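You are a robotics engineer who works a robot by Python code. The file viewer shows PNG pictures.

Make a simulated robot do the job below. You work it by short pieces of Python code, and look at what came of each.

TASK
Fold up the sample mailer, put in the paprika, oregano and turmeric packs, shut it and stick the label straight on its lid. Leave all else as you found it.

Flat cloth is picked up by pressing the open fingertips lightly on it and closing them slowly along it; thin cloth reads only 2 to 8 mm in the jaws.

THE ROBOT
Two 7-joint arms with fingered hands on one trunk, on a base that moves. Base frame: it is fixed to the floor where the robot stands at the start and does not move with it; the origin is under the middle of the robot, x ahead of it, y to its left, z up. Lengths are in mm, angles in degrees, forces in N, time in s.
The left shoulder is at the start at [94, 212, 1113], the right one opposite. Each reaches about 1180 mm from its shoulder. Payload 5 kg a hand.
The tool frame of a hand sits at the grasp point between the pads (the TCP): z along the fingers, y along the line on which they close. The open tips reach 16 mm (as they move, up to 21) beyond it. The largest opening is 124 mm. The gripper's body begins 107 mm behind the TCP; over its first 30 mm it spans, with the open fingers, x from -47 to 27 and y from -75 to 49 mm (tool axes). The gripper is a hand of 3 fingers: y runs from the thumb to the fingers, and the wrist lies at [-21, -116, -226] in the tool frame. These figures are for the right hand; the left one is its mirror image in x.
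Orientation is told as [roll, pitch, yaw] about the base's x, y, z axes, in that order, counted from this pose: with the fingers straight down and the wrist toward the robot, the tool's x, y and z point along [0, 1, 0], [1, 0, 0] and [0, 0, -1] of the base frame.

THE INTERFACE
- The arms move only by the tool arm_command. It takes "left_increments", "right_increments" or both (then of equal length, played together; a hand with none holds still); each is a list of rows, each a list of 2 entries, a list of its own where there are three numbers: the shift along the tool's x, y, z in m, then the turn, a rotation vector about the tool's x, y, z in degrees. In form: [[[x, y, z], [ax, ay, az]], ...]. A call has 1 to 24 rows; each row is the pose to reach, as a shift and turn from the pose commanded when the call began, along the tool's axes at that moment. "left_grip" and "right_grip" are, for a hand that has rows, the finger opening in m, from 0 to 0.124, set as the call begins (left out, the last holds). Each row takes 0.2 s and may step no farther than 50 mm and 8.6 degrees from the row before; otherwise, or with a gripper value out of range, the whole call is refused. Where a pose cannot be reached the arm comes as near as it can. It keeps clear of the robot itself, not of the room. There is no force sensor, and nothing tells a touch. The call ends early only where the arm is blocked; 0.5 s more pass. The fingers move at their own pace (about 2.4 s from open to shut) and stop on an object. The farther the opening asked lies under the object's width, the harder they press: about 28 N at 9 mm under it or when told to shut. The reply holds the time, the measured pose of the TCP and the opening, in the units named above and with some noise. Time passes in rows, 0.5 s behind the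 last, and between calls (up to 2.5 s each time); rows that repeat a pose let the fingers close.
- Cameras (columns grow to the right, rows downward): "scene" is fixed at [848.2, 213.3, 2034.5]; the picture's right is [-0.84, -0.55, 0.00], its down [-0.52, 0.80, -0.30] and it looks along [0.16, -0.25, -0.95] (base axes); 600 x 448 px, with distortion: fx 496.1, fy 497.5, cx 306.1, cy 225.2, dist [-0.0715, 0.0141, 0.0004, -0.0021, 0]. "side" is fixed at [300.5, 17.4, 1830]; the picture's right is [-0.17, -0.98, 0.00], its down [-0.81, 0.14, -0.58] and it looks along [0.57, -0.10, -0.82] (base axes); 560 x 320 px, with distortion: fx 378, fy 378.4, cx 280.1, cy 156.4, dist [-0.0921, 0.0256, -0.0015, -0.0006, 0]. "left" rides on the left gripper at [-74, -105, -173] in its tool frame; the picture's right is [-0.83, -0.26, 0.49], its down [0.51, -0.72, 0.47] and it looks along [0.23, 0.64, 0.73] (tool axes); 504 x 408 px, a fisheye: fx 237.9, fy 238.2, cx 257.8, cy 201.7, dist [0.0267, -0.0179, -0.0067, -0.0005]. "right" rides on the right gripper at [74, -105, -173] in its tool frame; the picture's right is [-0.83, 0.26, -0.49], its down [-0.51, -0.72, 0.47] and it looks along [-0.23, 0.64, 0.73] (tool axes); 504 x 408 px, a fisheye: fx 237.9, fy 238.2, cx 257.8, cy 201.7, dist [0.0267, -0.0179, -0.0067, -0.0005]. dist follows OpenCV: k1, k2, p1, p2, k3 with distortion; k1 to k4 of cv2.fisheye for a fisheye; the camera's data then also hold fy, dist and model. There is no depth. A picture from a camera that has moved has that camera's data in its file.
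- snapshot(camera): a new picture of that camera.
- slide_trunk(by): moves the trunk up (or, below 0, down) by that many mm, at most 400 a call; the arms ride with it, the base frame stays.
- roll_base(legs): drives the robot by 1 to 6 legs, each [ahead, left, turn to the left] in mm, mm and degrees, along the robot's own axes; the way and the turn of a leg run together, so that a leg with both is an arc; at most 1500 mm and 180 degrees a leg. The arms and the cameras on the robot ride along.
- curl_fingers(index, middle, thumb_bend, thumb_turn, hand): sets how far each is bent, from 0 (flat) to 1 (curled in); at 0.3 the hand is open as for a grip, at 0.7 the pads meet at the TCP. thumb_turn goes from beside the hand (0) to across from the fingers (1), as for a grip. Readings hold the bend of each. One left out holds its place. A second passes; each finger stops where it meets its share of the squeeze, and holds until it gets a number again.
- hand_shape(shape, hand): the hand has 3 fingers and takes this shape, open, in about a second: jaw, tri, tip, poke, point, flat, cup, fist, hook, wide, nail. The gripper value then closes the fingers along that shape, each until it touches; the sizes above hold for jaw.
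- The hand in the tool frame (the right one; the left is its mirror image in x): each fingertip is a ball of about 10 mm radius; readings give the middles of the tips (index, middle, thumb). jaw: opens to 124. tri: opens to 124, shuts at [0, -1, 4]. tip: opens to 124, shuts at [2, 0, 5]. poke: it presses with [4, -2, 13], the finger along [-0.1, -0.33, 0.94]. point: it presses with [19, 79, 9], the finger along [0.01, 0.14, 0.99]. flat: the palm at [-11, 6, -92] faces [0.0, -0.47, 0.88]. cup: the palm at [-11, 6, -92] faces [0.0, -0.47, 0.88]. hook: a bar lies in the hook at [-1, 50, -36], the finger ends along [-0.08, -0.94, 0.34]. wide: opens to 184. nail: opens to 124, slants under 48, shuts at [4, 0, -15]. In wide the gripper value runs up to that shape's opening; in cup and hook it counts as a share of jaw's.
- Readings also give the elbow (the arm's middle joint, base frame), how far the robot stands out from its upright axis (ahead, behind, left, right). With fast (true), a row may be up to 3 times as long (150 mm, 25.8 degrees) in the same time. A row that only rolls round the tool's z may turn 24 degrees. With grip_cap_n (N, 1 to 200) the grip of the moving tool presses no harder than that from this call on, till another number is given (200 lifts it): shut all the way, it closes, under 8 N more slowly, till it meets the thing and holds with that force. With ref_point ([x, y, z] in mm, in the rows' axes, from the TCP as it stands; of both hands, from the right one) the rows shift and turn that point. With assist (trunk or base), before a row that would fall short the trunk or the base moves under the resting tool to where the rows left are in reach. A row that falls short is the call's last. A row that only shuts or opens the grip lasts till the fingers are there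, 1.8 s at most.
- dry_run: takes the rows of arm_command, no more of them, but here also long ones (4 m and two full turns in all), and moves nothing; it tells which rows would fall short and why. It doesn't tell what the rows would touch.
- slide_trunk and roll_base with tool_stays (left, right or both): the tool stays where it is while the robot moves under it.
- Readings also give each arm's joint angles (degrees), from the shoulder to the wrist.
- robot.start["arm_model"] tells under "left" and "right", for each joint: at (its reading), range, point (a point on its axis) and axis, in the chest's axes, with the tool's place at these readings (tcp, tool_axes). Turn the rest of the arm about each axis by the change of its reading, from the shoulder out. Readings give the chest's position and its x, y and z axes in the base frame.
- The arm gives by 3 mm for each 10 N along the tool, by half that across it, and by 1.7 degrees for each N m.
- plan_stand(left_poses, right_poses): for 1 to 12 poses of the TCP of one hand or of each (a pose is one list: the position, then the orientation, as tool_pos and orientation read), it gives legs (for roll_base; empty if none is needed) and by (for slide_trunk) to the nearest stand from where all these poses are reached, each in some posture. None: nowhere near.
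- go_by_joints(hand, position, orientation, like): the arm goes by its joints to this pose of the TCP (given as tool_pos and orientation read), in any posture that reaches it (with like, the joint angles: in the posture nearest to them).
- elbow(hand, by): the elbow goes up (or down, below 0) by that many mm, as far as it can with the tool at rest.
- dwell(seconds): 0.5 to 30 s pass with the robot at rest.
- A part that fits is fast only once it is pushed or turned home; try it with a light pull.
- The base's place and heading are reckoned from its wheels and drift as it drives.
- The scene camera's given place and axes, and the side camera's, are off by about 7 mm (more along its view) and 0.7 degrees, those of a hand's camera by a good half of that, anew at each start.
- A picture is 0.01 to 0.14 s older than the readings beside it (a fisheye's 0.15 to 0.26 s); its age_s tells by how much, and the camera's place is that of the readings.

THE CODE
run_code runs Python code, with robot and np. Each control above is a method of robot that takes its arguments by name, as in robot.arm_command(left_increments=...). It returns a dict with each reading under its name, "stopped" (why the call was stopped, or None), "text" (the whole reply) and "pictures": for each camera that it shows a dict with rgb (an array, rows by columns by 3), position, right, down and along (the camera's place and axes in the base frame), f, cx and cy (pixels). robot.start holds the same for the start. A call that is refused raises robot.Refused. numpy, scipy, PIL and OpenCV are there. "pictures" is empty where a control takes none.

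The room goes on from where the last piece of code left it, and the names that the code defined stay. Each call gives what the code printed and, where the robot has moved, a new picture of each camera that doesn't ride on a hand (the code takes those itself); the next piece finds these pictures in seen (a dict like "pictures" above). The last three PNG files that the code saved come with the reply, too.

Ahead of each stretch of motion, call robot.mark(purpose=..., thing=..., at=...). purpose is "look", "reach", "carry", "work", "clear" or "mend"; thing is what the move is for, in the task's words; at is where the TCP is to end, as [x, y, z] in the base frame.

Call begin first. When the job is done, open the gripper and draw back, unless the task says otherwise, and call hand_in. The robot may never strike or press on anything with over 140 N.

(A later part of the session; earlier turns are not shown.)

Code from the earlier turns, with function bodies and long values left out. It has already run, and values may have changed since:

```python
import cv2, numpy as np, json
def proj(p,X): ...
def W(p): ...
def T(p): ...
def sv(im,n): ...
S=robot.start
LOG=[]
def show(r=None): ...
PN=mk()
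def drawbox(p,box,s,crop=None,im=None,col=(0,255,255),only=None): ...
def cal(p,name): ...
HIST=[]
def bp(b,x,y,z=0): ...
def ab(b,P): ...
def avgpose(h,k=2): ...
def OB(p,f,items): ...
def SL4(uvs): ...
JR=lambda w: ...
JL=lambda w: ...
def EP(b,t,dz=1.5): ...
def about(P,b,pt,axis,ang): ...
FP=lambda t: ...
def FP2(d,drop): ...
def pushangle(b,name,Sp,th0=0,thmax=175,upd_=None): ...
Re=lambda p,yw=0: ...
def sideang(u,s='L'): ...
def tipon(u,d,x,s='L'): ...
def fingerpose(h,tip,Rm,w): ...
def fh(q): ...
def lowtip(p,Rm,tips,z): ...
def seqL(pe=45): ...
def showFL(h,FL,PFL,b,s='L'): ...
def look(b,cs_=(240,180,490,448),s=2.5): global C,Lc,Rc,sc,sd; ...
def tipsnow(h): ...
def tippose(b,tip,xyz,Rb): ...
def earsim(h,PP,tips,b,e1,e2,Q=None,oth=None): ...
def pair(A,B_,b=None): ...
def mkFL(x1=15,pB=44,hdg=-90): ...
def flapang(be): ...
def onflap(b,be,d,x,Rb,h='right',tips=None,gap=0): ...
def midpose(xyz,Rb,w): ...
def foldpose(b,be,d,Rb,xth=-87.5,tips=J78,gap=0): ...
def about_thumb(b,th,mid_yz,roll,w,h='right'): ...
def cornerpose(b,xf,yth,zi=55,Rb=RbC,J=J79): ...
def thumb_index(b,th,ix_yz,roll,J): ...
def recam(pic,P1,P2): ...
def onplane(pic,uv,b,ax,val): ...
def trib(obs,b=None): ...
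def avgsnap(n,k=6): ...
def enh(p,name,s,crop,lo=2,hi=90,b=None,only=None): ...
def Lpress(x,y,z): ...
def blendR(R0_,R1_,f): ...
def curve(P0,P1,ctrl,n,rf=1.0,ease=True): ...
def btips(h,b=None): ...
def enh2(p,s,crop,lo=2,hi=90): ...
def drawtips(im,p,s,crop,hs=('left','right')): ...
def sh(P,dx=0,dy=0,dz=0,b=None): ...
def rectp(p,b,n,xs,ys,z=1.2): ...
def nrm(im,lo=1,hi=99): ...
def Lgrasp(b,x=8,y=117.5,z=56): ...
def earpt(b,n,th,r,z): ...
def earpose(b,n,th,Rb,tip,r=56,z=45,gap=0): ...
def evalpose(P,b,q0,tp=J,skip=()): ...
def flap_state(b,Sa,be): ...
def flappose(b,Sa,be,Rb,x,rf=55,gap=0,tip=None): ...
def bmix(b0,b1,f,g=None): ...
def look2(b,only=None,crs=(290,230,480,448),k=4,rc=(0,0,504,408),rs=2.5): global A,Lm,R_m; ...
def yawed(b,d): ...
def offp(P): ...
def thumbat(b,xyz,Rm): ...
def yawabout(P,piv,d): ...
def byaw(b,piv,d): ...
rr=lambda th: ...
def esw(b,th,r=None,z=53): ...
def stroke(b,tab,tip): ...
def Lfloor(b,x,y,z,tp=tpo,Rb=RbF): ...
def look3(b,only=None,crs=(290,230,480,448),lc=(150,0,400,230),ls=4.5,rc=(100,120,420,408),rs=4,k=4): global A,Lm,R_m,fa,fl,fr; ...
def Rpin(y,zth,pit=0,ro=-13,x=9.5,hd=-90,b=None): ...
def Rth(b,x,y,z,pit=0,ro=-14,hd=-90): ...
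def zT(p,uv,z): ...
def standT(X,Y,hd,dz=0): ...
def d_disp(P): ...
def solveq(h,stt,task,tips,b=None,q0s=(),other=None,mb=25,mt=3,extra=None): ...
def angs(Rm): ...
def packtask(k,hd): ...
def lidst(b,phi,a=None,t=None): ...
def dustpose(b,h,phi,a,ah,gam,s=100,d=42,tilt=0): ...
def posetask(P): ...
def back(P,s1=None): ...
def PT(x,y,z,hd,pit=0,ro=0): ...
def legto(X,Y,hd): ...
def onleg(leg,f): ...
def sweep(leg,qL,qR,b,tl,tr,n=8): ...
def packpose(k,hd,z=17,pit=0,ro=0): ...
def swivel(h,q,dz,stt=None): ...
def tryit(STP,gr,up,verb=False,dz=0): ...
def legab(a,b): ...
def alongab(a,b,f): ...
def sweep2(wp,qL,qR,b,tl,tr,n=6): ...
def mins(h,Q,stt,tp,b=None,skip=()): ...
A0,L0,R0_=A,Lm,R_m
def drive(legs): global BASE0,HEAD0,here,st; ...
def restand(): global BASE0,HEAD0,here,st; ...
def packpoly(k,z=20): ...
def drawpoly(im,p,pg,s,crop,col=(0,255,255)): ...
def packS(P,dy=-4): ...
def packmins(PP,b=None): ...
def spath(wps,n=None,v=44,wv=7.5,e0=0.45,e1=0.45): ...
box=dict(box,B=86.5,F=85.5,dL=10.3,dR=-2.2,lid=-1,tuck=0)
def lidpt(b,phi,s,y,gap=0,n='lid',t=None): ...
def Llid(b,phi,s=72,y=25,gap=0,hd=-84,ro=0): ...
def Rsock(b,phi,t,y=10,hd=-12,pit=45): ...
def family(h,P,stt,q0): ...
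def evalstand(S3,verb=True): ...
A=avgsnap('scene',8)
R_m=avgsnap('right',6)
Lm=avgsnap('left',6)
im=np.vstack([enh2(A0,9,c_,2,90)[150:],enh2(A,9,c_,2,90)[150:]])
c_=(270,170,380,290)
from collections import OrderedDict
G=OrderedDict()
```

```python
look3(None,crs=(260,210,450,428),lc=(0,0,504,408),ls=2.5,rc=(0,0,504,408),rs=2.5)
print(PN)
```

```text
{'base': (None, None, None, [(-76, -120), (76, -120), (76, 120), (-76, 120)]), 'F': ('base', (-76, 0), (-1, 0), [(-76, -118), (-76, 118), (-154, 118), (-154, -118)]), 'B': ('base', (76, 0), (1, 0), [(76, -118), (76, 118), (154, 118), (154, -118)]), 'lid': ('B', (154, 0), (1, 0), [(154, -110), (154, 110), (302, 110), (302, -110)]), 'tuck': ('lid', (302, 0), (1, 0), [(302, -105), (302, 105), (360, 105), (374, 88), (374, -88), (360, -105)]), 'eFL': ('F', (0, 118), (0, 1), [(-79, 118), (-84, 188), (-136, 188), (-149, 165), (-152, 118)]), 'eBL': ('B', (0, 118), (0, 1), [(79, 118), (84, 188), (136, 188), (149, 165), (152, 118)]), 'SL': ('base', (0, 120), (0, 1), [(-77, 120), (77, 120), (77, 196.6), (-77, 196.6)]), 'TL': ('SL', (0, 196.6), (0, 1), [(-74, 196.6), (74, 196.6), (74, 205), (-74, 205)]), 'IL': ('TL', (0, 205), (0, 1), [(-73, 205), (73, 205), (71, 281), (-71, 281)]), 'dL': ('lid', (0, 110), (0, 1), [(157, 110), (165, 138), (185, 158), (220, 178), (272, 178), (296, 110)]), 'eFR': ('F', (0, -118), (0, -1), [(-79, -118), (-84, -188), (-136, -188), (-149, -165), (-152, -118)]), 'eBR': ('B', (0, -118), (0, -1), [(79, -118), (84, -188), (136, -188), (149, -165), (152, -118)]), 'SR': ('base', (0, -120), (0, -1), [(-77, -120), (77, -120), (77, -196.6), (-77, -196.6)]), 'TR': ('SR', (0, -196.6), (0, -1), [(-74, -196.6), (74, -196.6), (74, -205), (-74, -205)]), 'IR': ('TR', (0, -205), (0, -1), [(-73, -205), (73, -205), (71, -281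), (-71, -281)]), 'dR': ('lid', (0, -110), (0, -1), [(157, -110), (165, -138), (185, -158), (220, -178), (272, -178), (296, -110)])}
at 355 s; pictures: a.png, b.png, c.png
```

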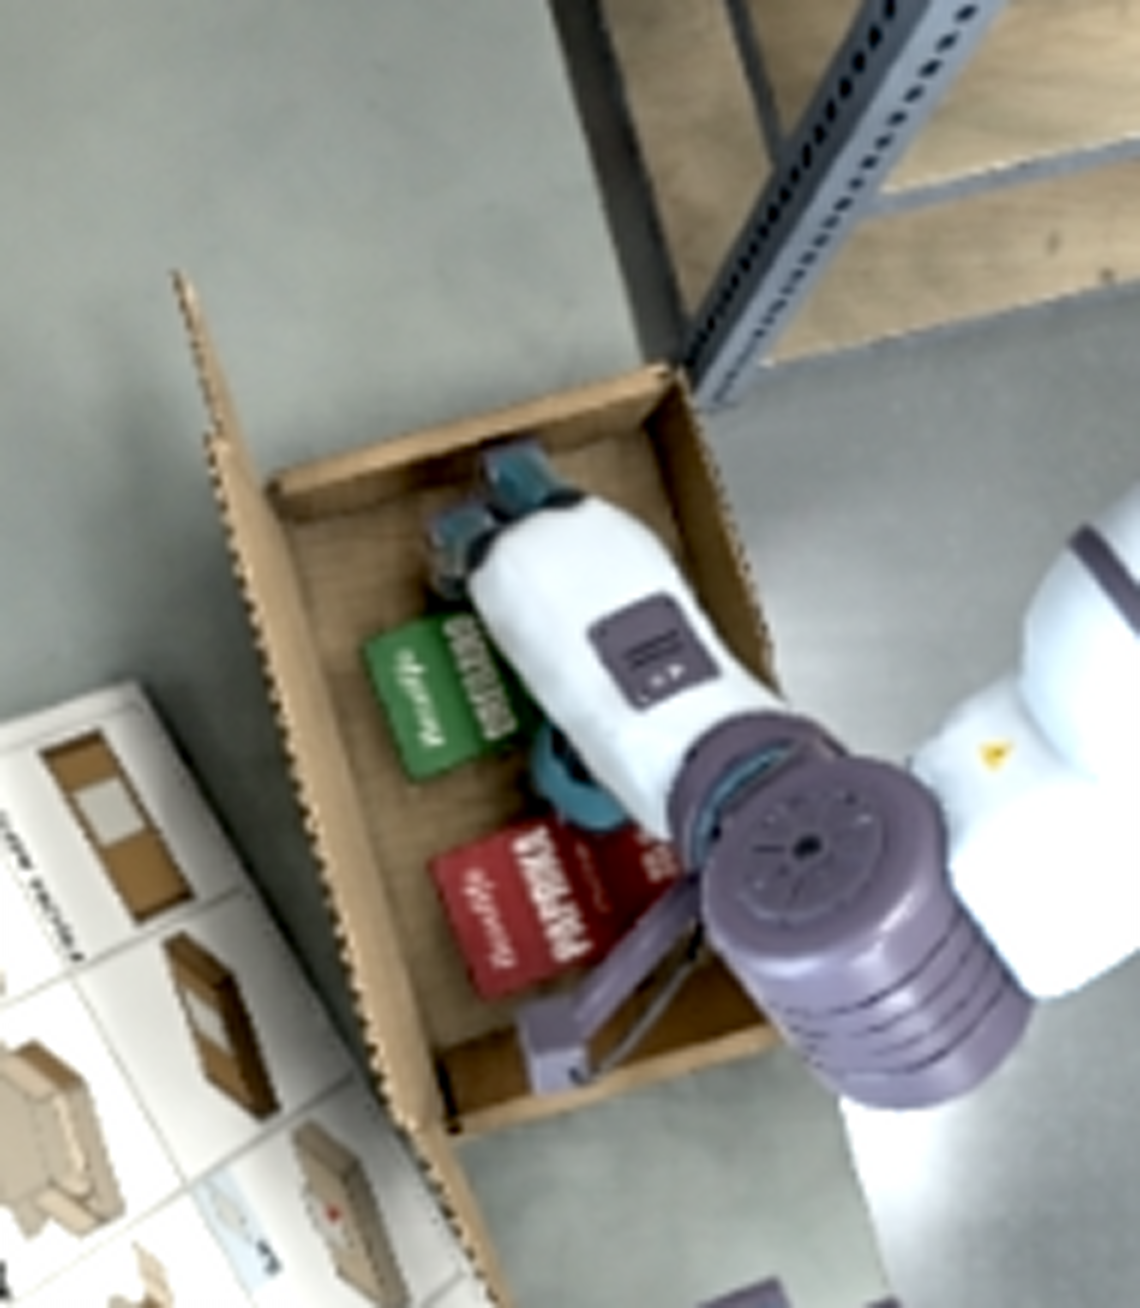

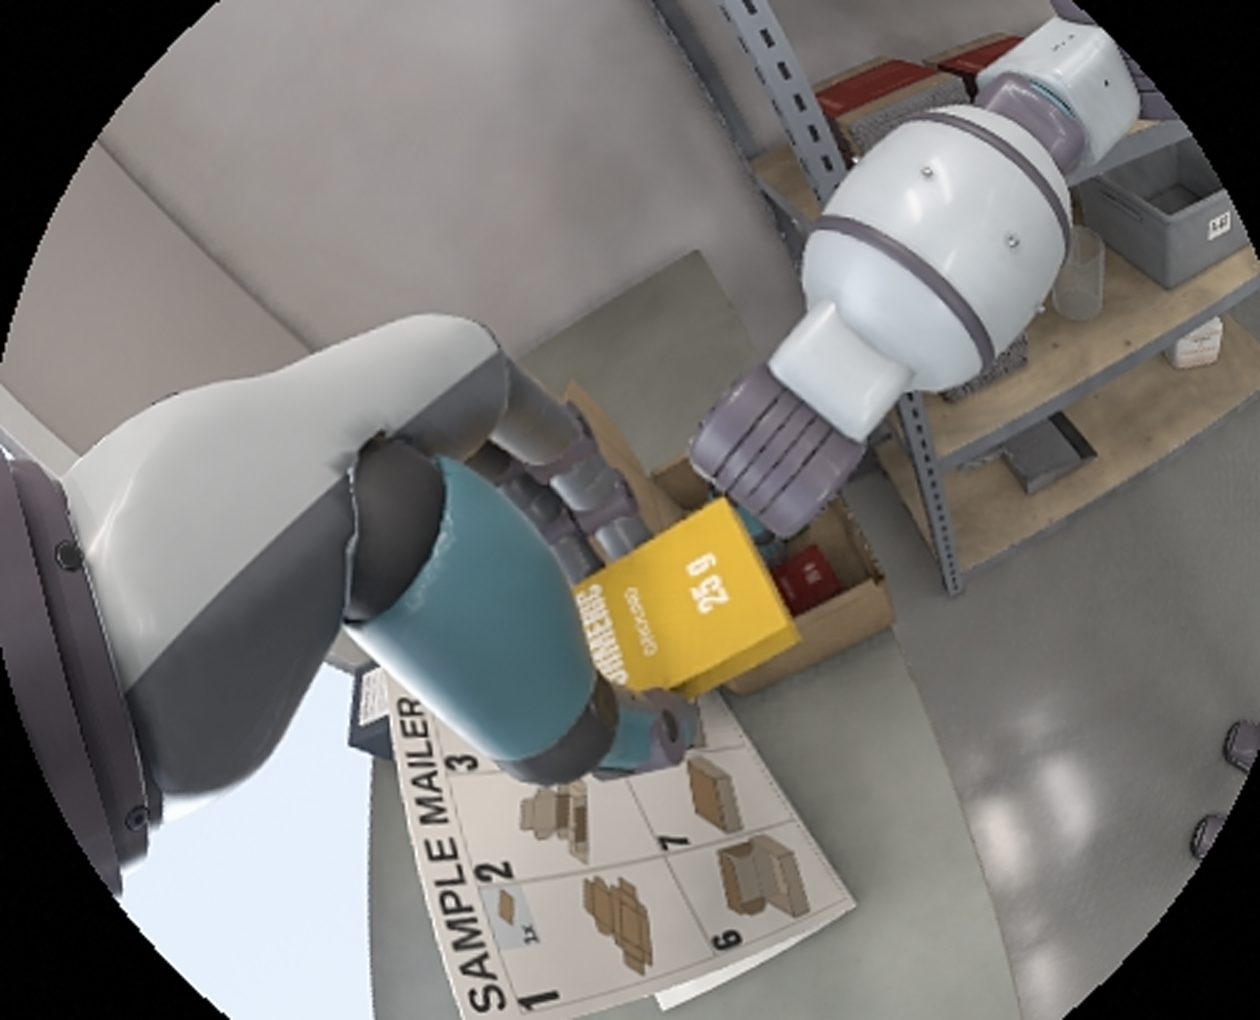

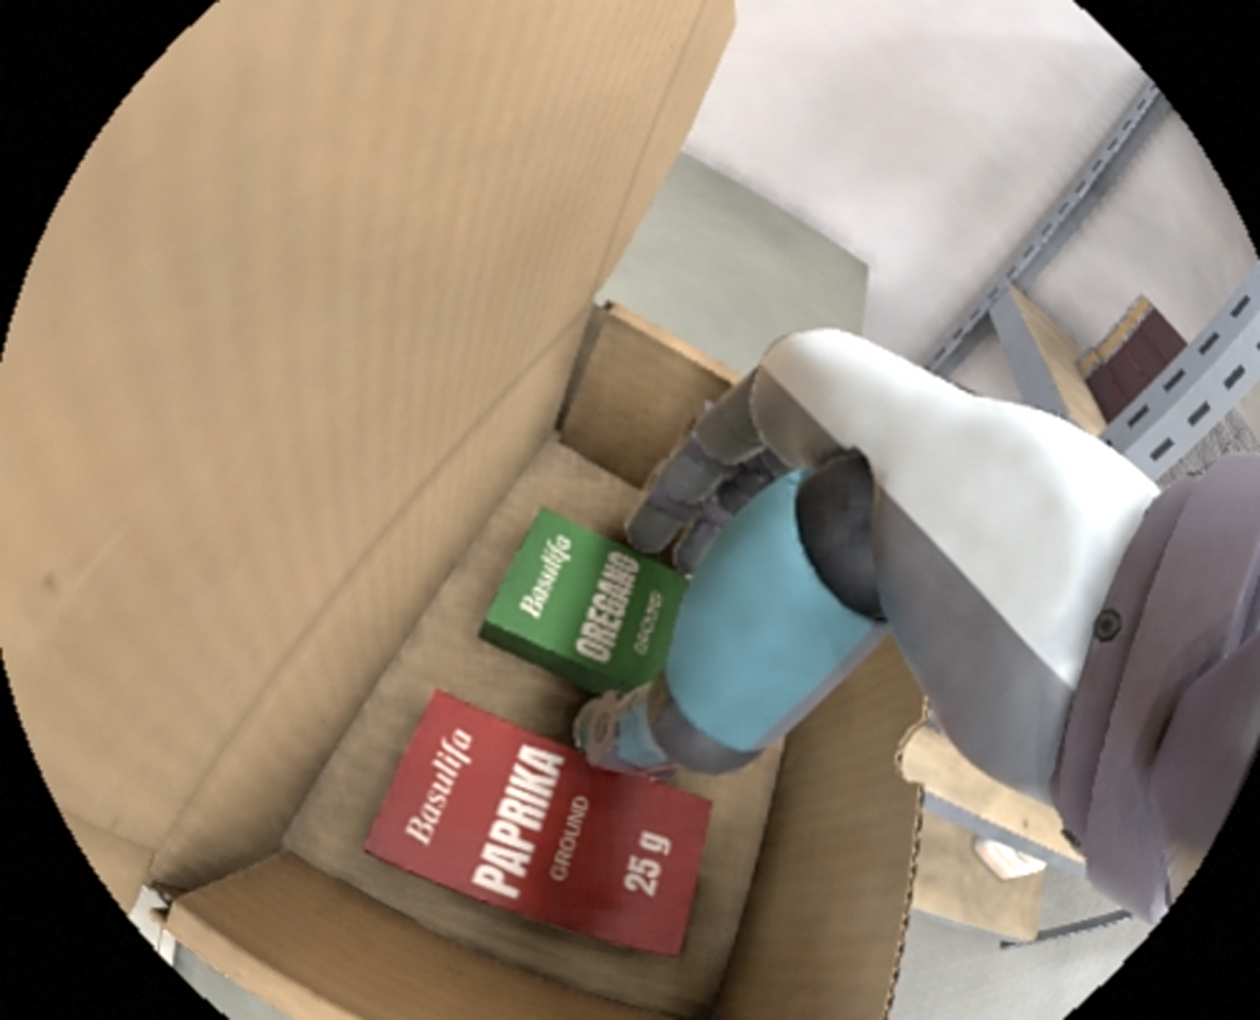

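```python
def gp(cam,t):
    k=min([k for k in G if k[0]==cam],key=lambda k:abs(k[1]-t)); ps=G[k]
    q=dict(cal(ps[0],cam)); q['rgb']=np.mean([p['rgb'].astype(float) for p in ps],0); return q
def virt(p,ctr,fov_mm=220,n=440,up=np.array([1.,0,0])):
    c=W(np.array(ctr,float)); pos=np.array(p['position']); a=c-pos; D=np.linalg.norm(a); a/=D
    u=W(np.array(ctr,float)+up)-c; r=u-a*(u@a); r/=np.linalg.norm(r); d=np.cross(a,r)
    g=(np.arange(n)-n/2)/n*fov_mm; X,Y=np.meshgrid(g,g[n//5:-n//5]); P=c+X[...,None]*r+Y[...,None]*d
    uv=proj(p,P.reshape(-1,3)).reshape(*X.shape,2).astype(np.float32)
    im=cv2.remap(np.array(p['rgb'],np.float32),uv[...,0],uv[...,1],cv2.INTER_CUBIC)
    hi=np.percentile(im.mean(2),92); return np.clip((im/hi/1.15).clip(0,1)**0.8*255,0,255).astype(np.uint8)
rows=[]
items=[('left',331.8),('left',335.1),('left',339.8),('left',343.5),('left',347.0),('left',350.7),('right',347.0),('right',350.7),('right',354.6),('scene',335.1),('scene',350.7),('scene',354.6)]
ims=[]
for c,t in items:
    im=np.ascontiguousarray(virt(gp(c,t),bp(box,0,115,55),n=480)); cv2.putText(im,f'{c} {t}',(5,18),0,0.6,(255,255,0),2); ims.append(im)
sv(np.vstack([np.hstack(ims[i:i+3]) for i in range(0,12,3)]),'a.png')
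```

```text
code330:10: RuntimeWarning: divide by zero encountered in divide
  hi=np.percentile(im.mean(2),92); return np.clip((im/hi/1.15).clip(0,1)**0.8*255,0,255).astype(np.uint8)
code330:10: RuntimeWarning: invalid value encountered in divide
  hi=np.percentile(im.mean(2),92); return np.clip((im/hi/1.15).clip(0,1)**0.8*255,0,255).astype(np.uint8)
code330:10: RuntimeWarning: invalid value encountered in cast
  hi=np.percentile(im.mean(2),92); return np.clip((im/hi/1.15).clip(0,1)**0.8*255,0,255).astype(np.uint8)
at 355 s; pictures: a.png
```

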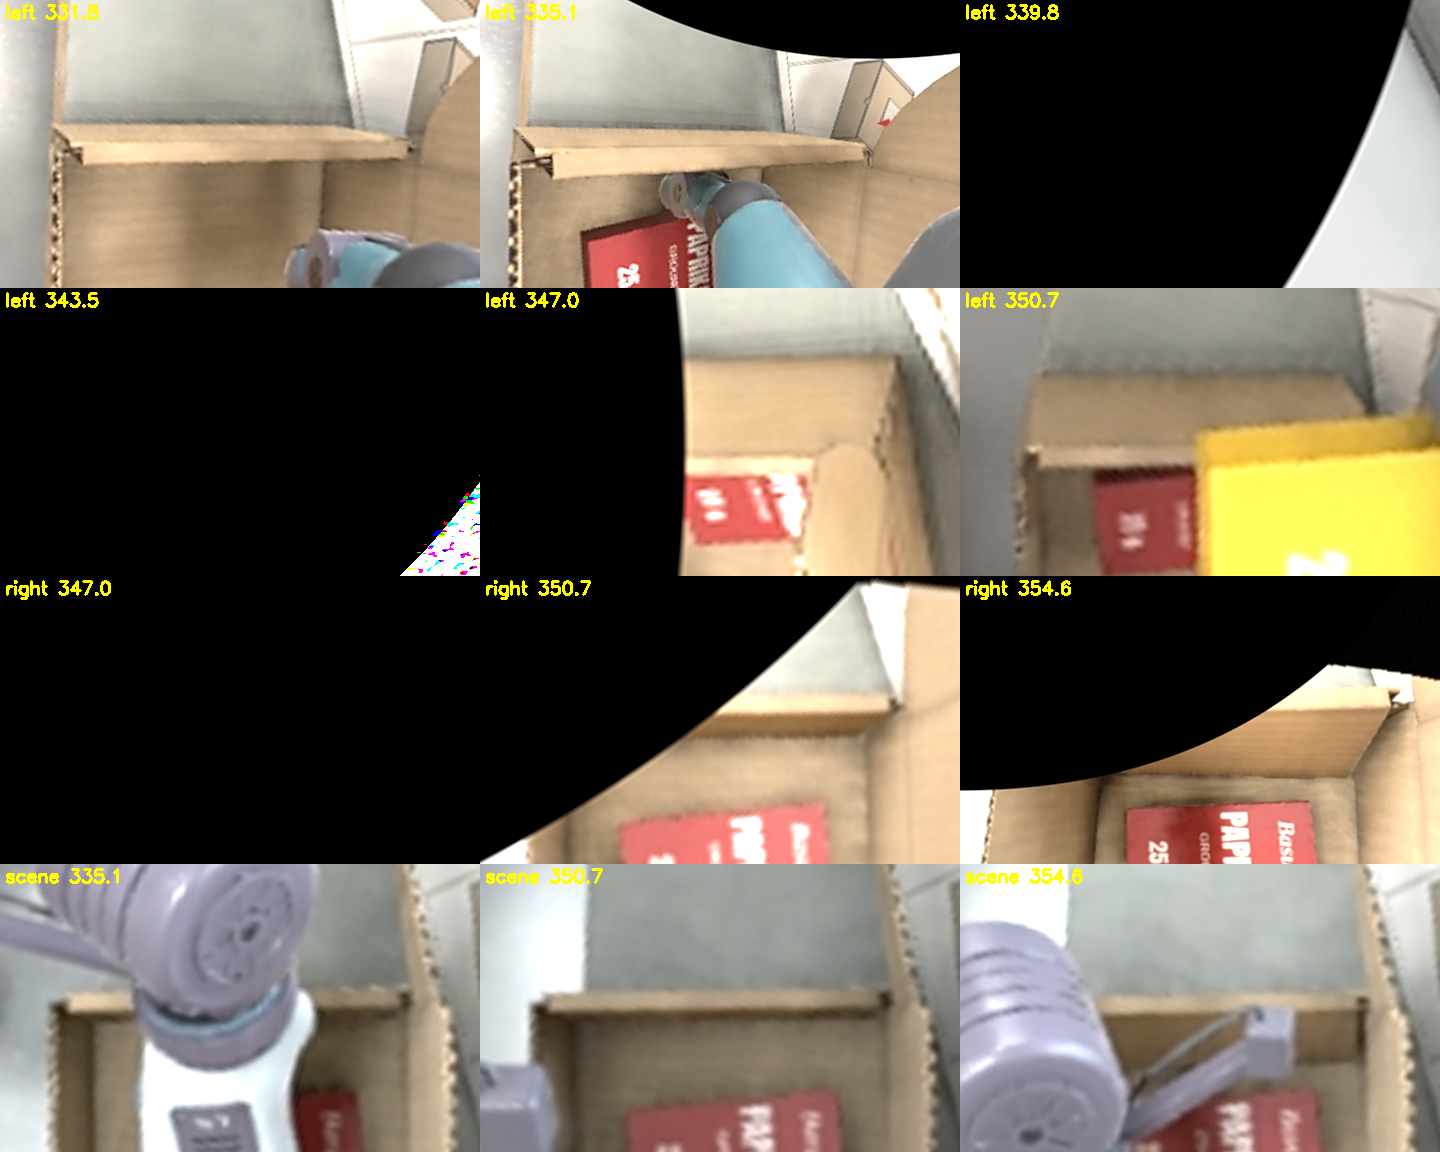

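```python
ims=[]
items=[('left',t) for t in (222.9,225.4,228.2,230.4,234.5,278.3,286,294.6,300.9,304.1,308,331.8,335.1)]
for c,t in items:
    p=gp(c,t); print(t,T(np.array(p['position'])).round())
rows=[]
for c,t in [('left',278.3),('left',294.6),('left',304.1),('left',308),('left',331.8),('left',335.1)]:
    p=gp(c,t); im=np.ascontiguousarray(enh2(p,1.2,(0,0,504,408),2,97)); cv2.putText(im,f'{c} {t}',(5,18),0,0.6,(255,255,0),2); ims.append(im)
sv(np.vstack([np.hstack(ims[i:i+3]) for i in range(0,6,3)]),'a.png')
ims=[]
for c,t in [('left',t) for t in (220.9,222.9,225.4,228.2,230.4,234.5)]:
    p=gp(c,t); im=np.ascontiguousarray(enh2(p,1.2,(0,0,504,408),2,97)); cv2.putText(im,f'{c} {t}',(5,18),0,0.6,(255,255,0),2); ims.append(im)
sv(np.vstack([np.hstack(ims[i:i+3]) for i in range(0,6,3)]),'b.png')
```

```text
222.9 [-398.  564.  111.]
225.4 [-399.  565.  106.]
228.2 [-398.  565.  102.]
230.4 [-401.  568.  122.]
234.5 [-372.  499.  205.]
278.3 [-300.  707.  192.]
286 [-300.  706.  192.]
294.6 [-301.  707.  191.]
300.9 [-298.  707.  192.]
304.1 [-301.  708.  193.]
308 [-240.  617.  193.]
331.8 [-284.  562.  316.]
335.1 [-266.  547.  183.]
at 355 s; pictures: a.png, b.png
```

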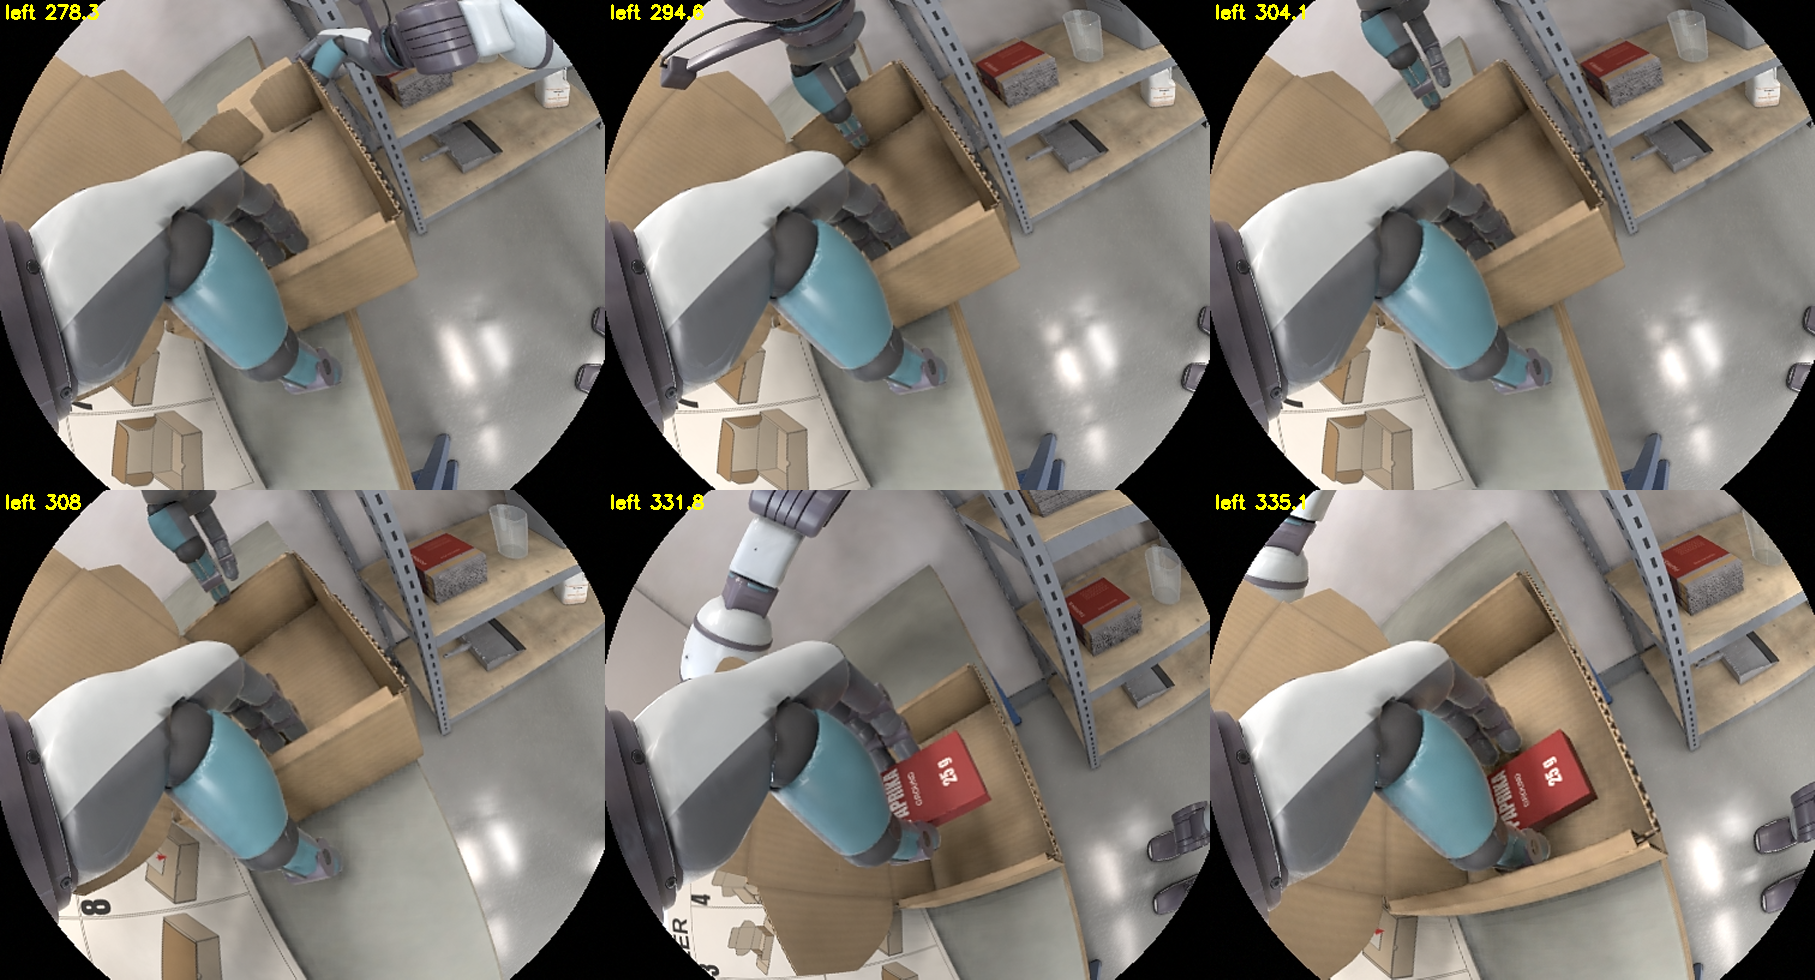

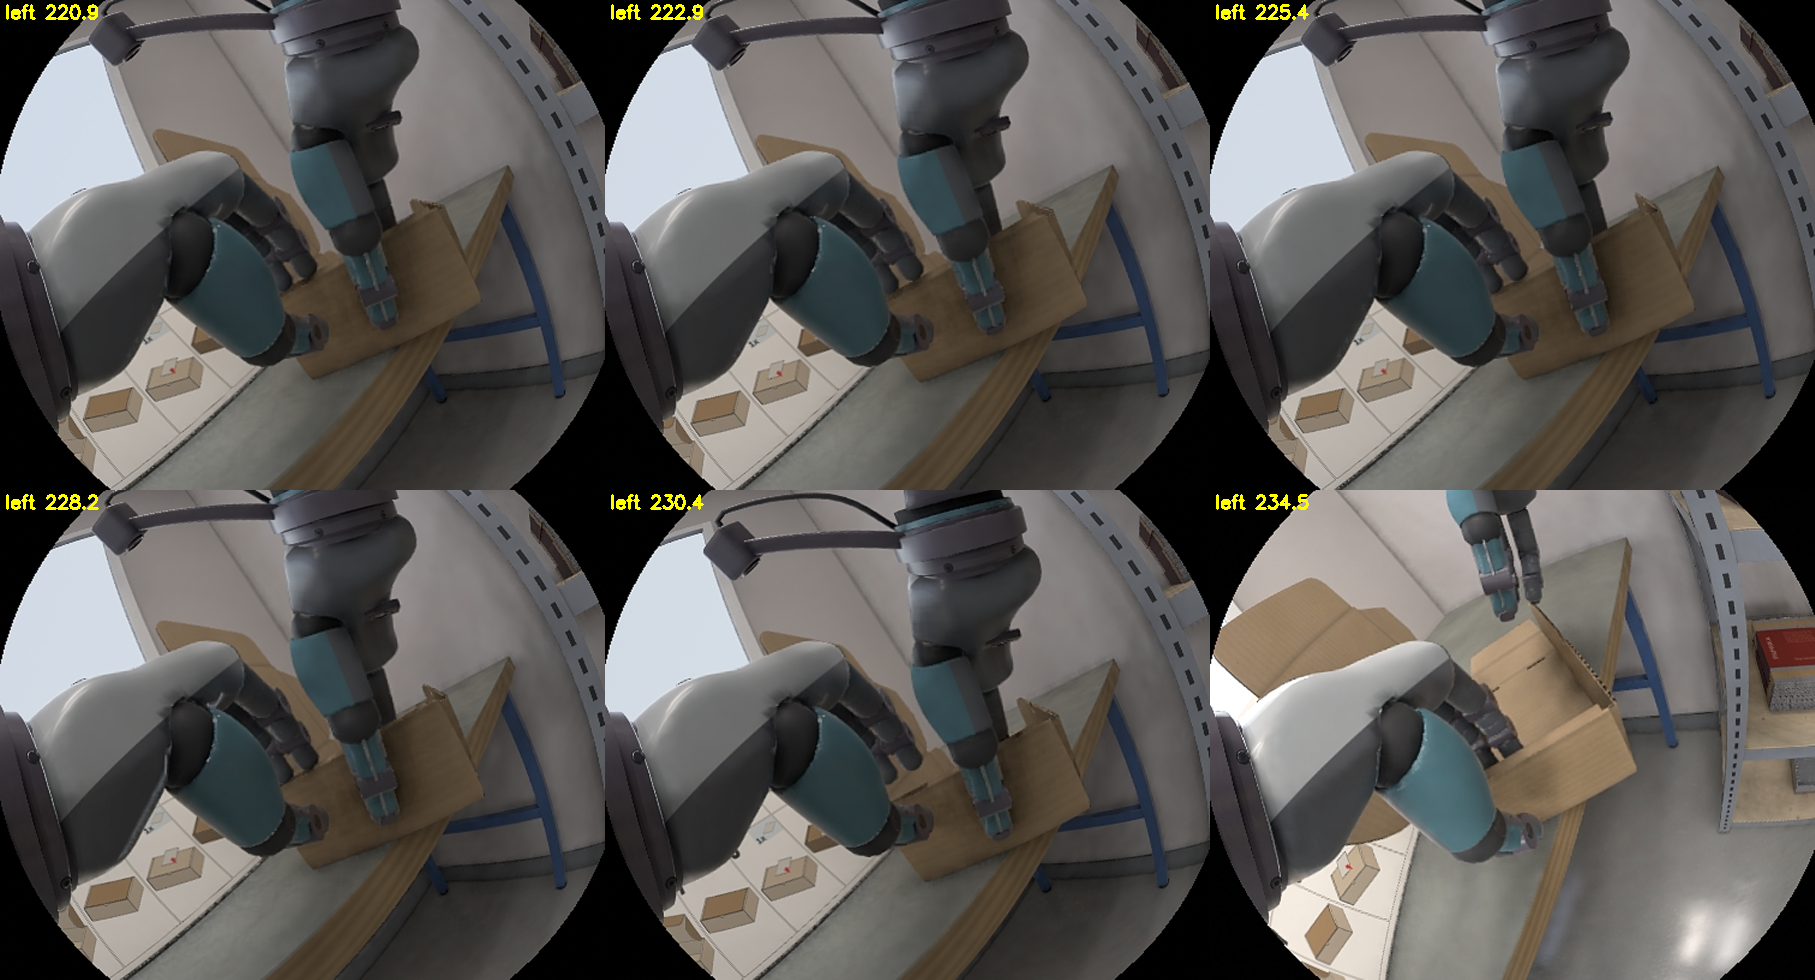

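```python
def cropz(p,cx,cy,r,s):
    return np.ascontiguousarray(enh2(p,s,(int(cx-r),int(cy-r),int(cx+r),int(cy+r)),1,97))
ims=[]
for c,t,cx,cy in [('left',234.5,330,182),('left',278.3,322,185),('left',294.6,320,176),('left',304.1,325,176),('left',308,327,170),('left',331.8,370,305),('left',335.1,365,290),('left',230.4,362,188)]:
    im=cropz(gp(c,t),cx,cy,28,8); cv2.putText(im,f'{c} {t}',(5,18),0,0.6,(255,255,0),2); ims.append(im)
sv(np.vstack([np.hstack(ims[i:i+4]) for i in range(0,8,4)]),'a.png')
R_m=avgsnap('right',12)
sv(np.hstack([cropz(R_m,70,360,40,8),cropz(R_m,250,135,40,8)]),'b.png')
```

```text
at 355 s; pictures: a.png, b.png
```

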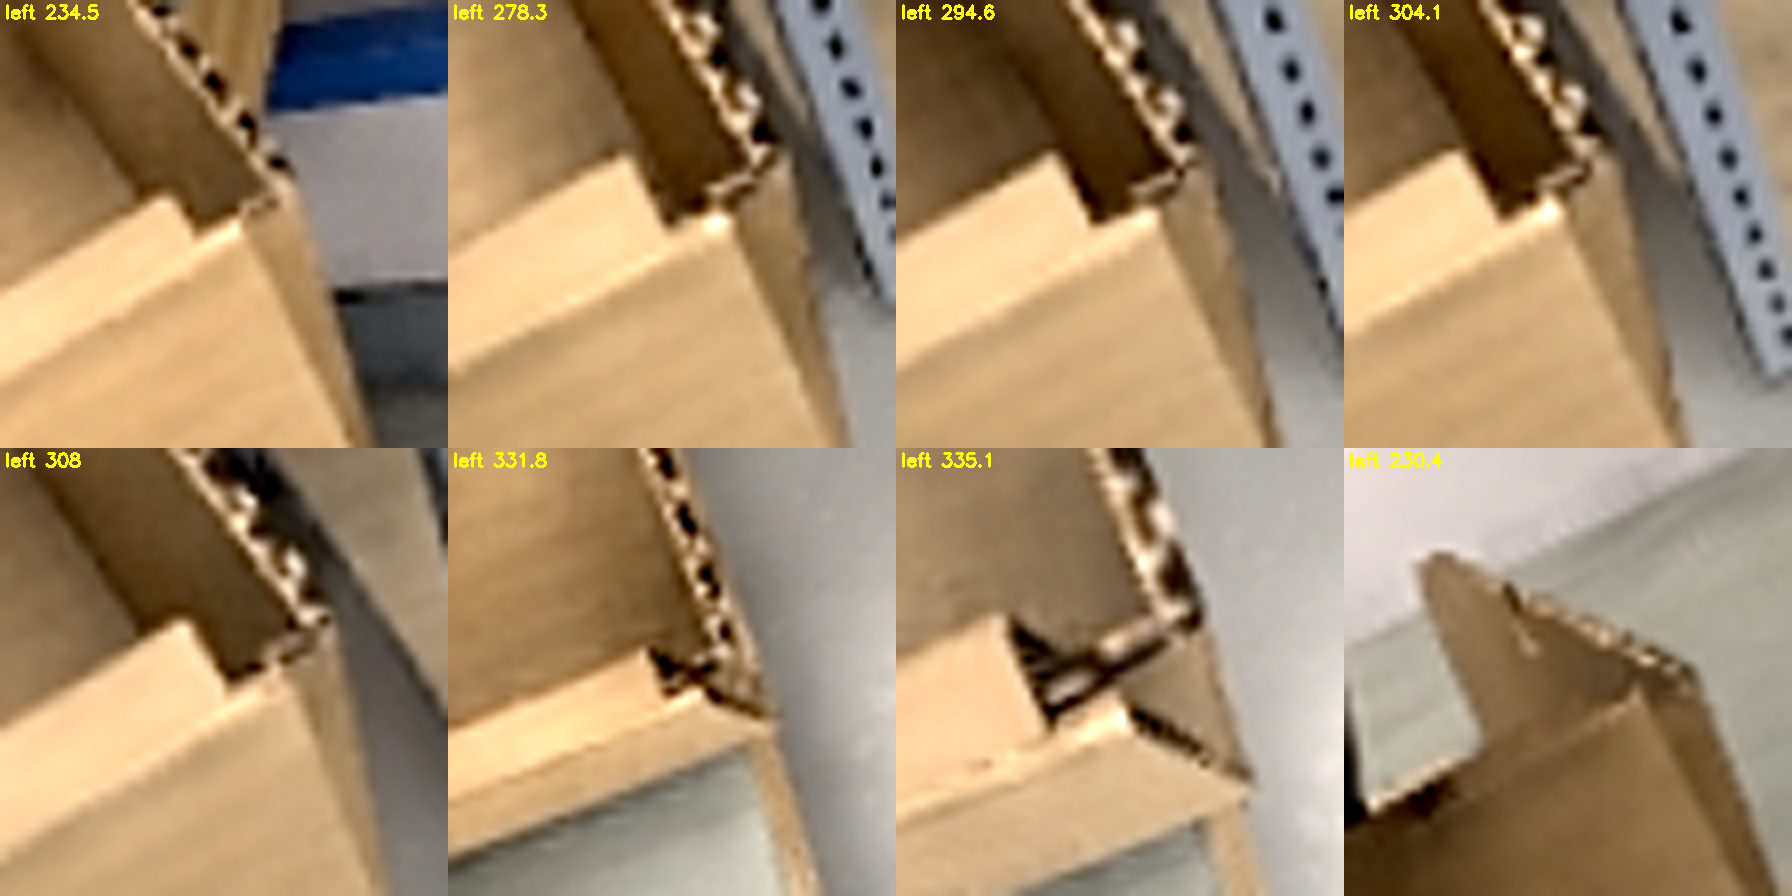

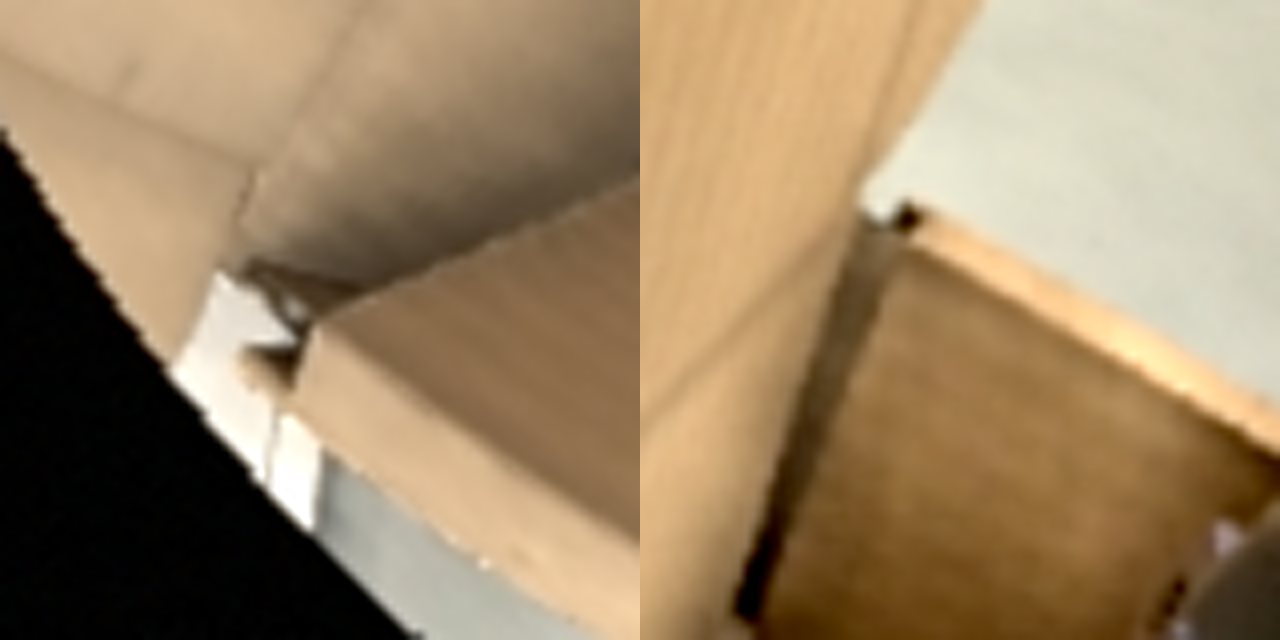

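```python
def rayT(p,uv):
    a=T(np.array(p['position'],float)); b=zT(p,uv,0); d=b-a; return a,d/np.linalg.norm(d)
def px(cx,cy,r,s,u,v,i): return np.array([cx-r+((u-448*(i%4))+.5)/s-.5,cy-r+((v-448*(i//4))+.5)/s-.5])
dat=[(234.5,330,182,(195,240),(168,194),(243,225)),(278.3,322,185,(675,228),(625,152),(722,212)),(294.6,320,176,(1097,226),(1058,150),(1148,205)),(304.1,325,176,(1503,222),(1462,148),(1555,200)),(308,327,170,(230,692),(188,620),(283,676)),(331.8,370,305,(668,700),(648,652),(702,695)),(335.1,365,290,(1047,732),(1005,618),(1122,708))]
for i,(t,cx,cy,o,n_,k) in enumerate(dat):
    p=gp('left',t); O=zT(p,px(cx,cy,28,8,*o,i),78.5); K=zT(p,px(cx,cy,28,8,*k,i),78.5)
    a,d=rayT(p,px(cx,cy,28,8,*n_,i))
    # points along the ray at heights
    out=[]
    for dz in (0,2,4,6):
        N=a+d*((78.5+dz-a[2])/d[2]); out.append(((N-O)[:2].round(1).tolist(),round(float(np.linalg.norm(N-O)),1)))
    print(t,O.round(),(K-O).round(1),out)
```

```text
Traceback (most recent call last):
  File "code333", line 11, in <module>
    N=a+d*((78.5+dz-a[2])/d[2]); out.append(((N-O)[:2].round(1).tolist(),round(float(np.linalg.norm(N-O)),1)))
                          ~^^^
IndexError: index 2 is out of bounds for axis 0 with size 1
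at 355 s; pictures: none, as the robot has not moved
```

```python
def rayT(p,uv):
    a=np.ravel(T(np.array(p['position'],float))); b=np.ravel(zT(p,uv,0)); d=b-a; return a,d/np.linalg.norm(d)
for i,(t,cx,cy,o,n_,k) in enumerate(dat):
    p=gp('left',t); O=np.ravel(zT(p,px(cx,cy,28,8,*o,i),78.5)); K=np.ravel(zT(p,px(cx,cy,28,8,*k,i),78.5))
    a,d=rayT(p,px(cx,cy,28,8,*n_,i))
    out=[]
    for dz in (0,2,4,6):
        N=a+d*((78.5+dz-a[2])/d[2]); out.append(((N-O)[:2].round(1).tolist(),round(float(np.linalg.norm(N-O)),1)))
    print(t,O.round(),(K-O).round(1),out)
```

```text
234.5 [-308.  384.   78.] [-4.7 -1.2  0. ] [([3.8, -6.4], 7.5), ([2.8, -4.5], 5.7), ([1.7, -2.6], 5.0), ([0.6, -0.6], 6.1)]
278.3 [-302.  633.   78.] [-3.4  0.8  0. ] [([0.4, -7.9], 7.9), ([0.4, -6.4], 6.7), ([0.4, -5.0], 6.4), ([0.5, -3.5], 7.0)]
294.6 [-303.  626.   78.] [-4.   0.6  0. ] [([-0.4, -7.8], 7.8), ([-0.3, -6.2], 6.6), ([-0.3, -4.7], 6.2), ([-0.3, -3.1], 6.8)]
304.1 [-303.  626.   78.] [-4.1  0.6  0. ] [([-0.2, -7.8], 7.8), ([-0.1, -6.3], 6.6), ([-0.1, -4.7], 6.2), ([-0.0, -3.1], 6.8)]
308 [-249.  536.   78.] [-3.9  1.1  0. ] [([-0.3, -7.6], 7.6), ([-0.1, -6.0], 6.4), ([0.1, -4.5], 6.0), ([0.2, -3.0], 6.7)]
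331.8 [-249.  534.   78.] [-4.1  1.   0. ] [([0.4, -6.5], 6.5), ([0.1, -6.2], 6.5), ([-0.2, -5.9], 7.1), ([-0.5, -5.6], 8.2)]
335.1 [-249.  532.   78.] [-4.2  0.4  0. ] [([0.1, -6.8], 6.8), ([-0.2, -6.4], 6.7), ([-0.5, -6.0], 7.2), ([-0.9, -5.5], 8.2)]
at 355 s; pictures: none, as the robot has not moved
```

```python
R_m=avgsnap('right',16)
sv(enh2(R_m,7,(50,300,310,408),2,90),'a.png')
for l in LOG:
    t=l.get('time',l.get('t',None))
    if t is not None and 215<t<235:
        print(round(t,1),T(np.array(l['right_tool_pos'])).round(1),np.round(l['right_orientation'],0),l.get('right_opening'),'|',T(np.array(l['left_tool_pos'])).round(1),np.round(l['left_orientation'],0))
print(list(S.keys()))
```

```text
['stopped', 'text', 'clock', 'left_tool_pos', 'left_orientation', 'left_grip_width', 'left_shape', 'left_bend', 'left_fingertips', 'left_joint angles', 'left_elbow', 'right_tool_pos', 'right_orientation', 'right_grip_width', 'right_shape', 'right_bend', 'right_fingertips', 'right_joint angles', 'right_elbow', "right joints allow a turn about the tool's z of", 'trunk travel left (down, up)', 'robot x, y, heading', 'stands out', 'chest position', 'chest axes', 'pictures']
at 355 s; pictures: a.png
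```

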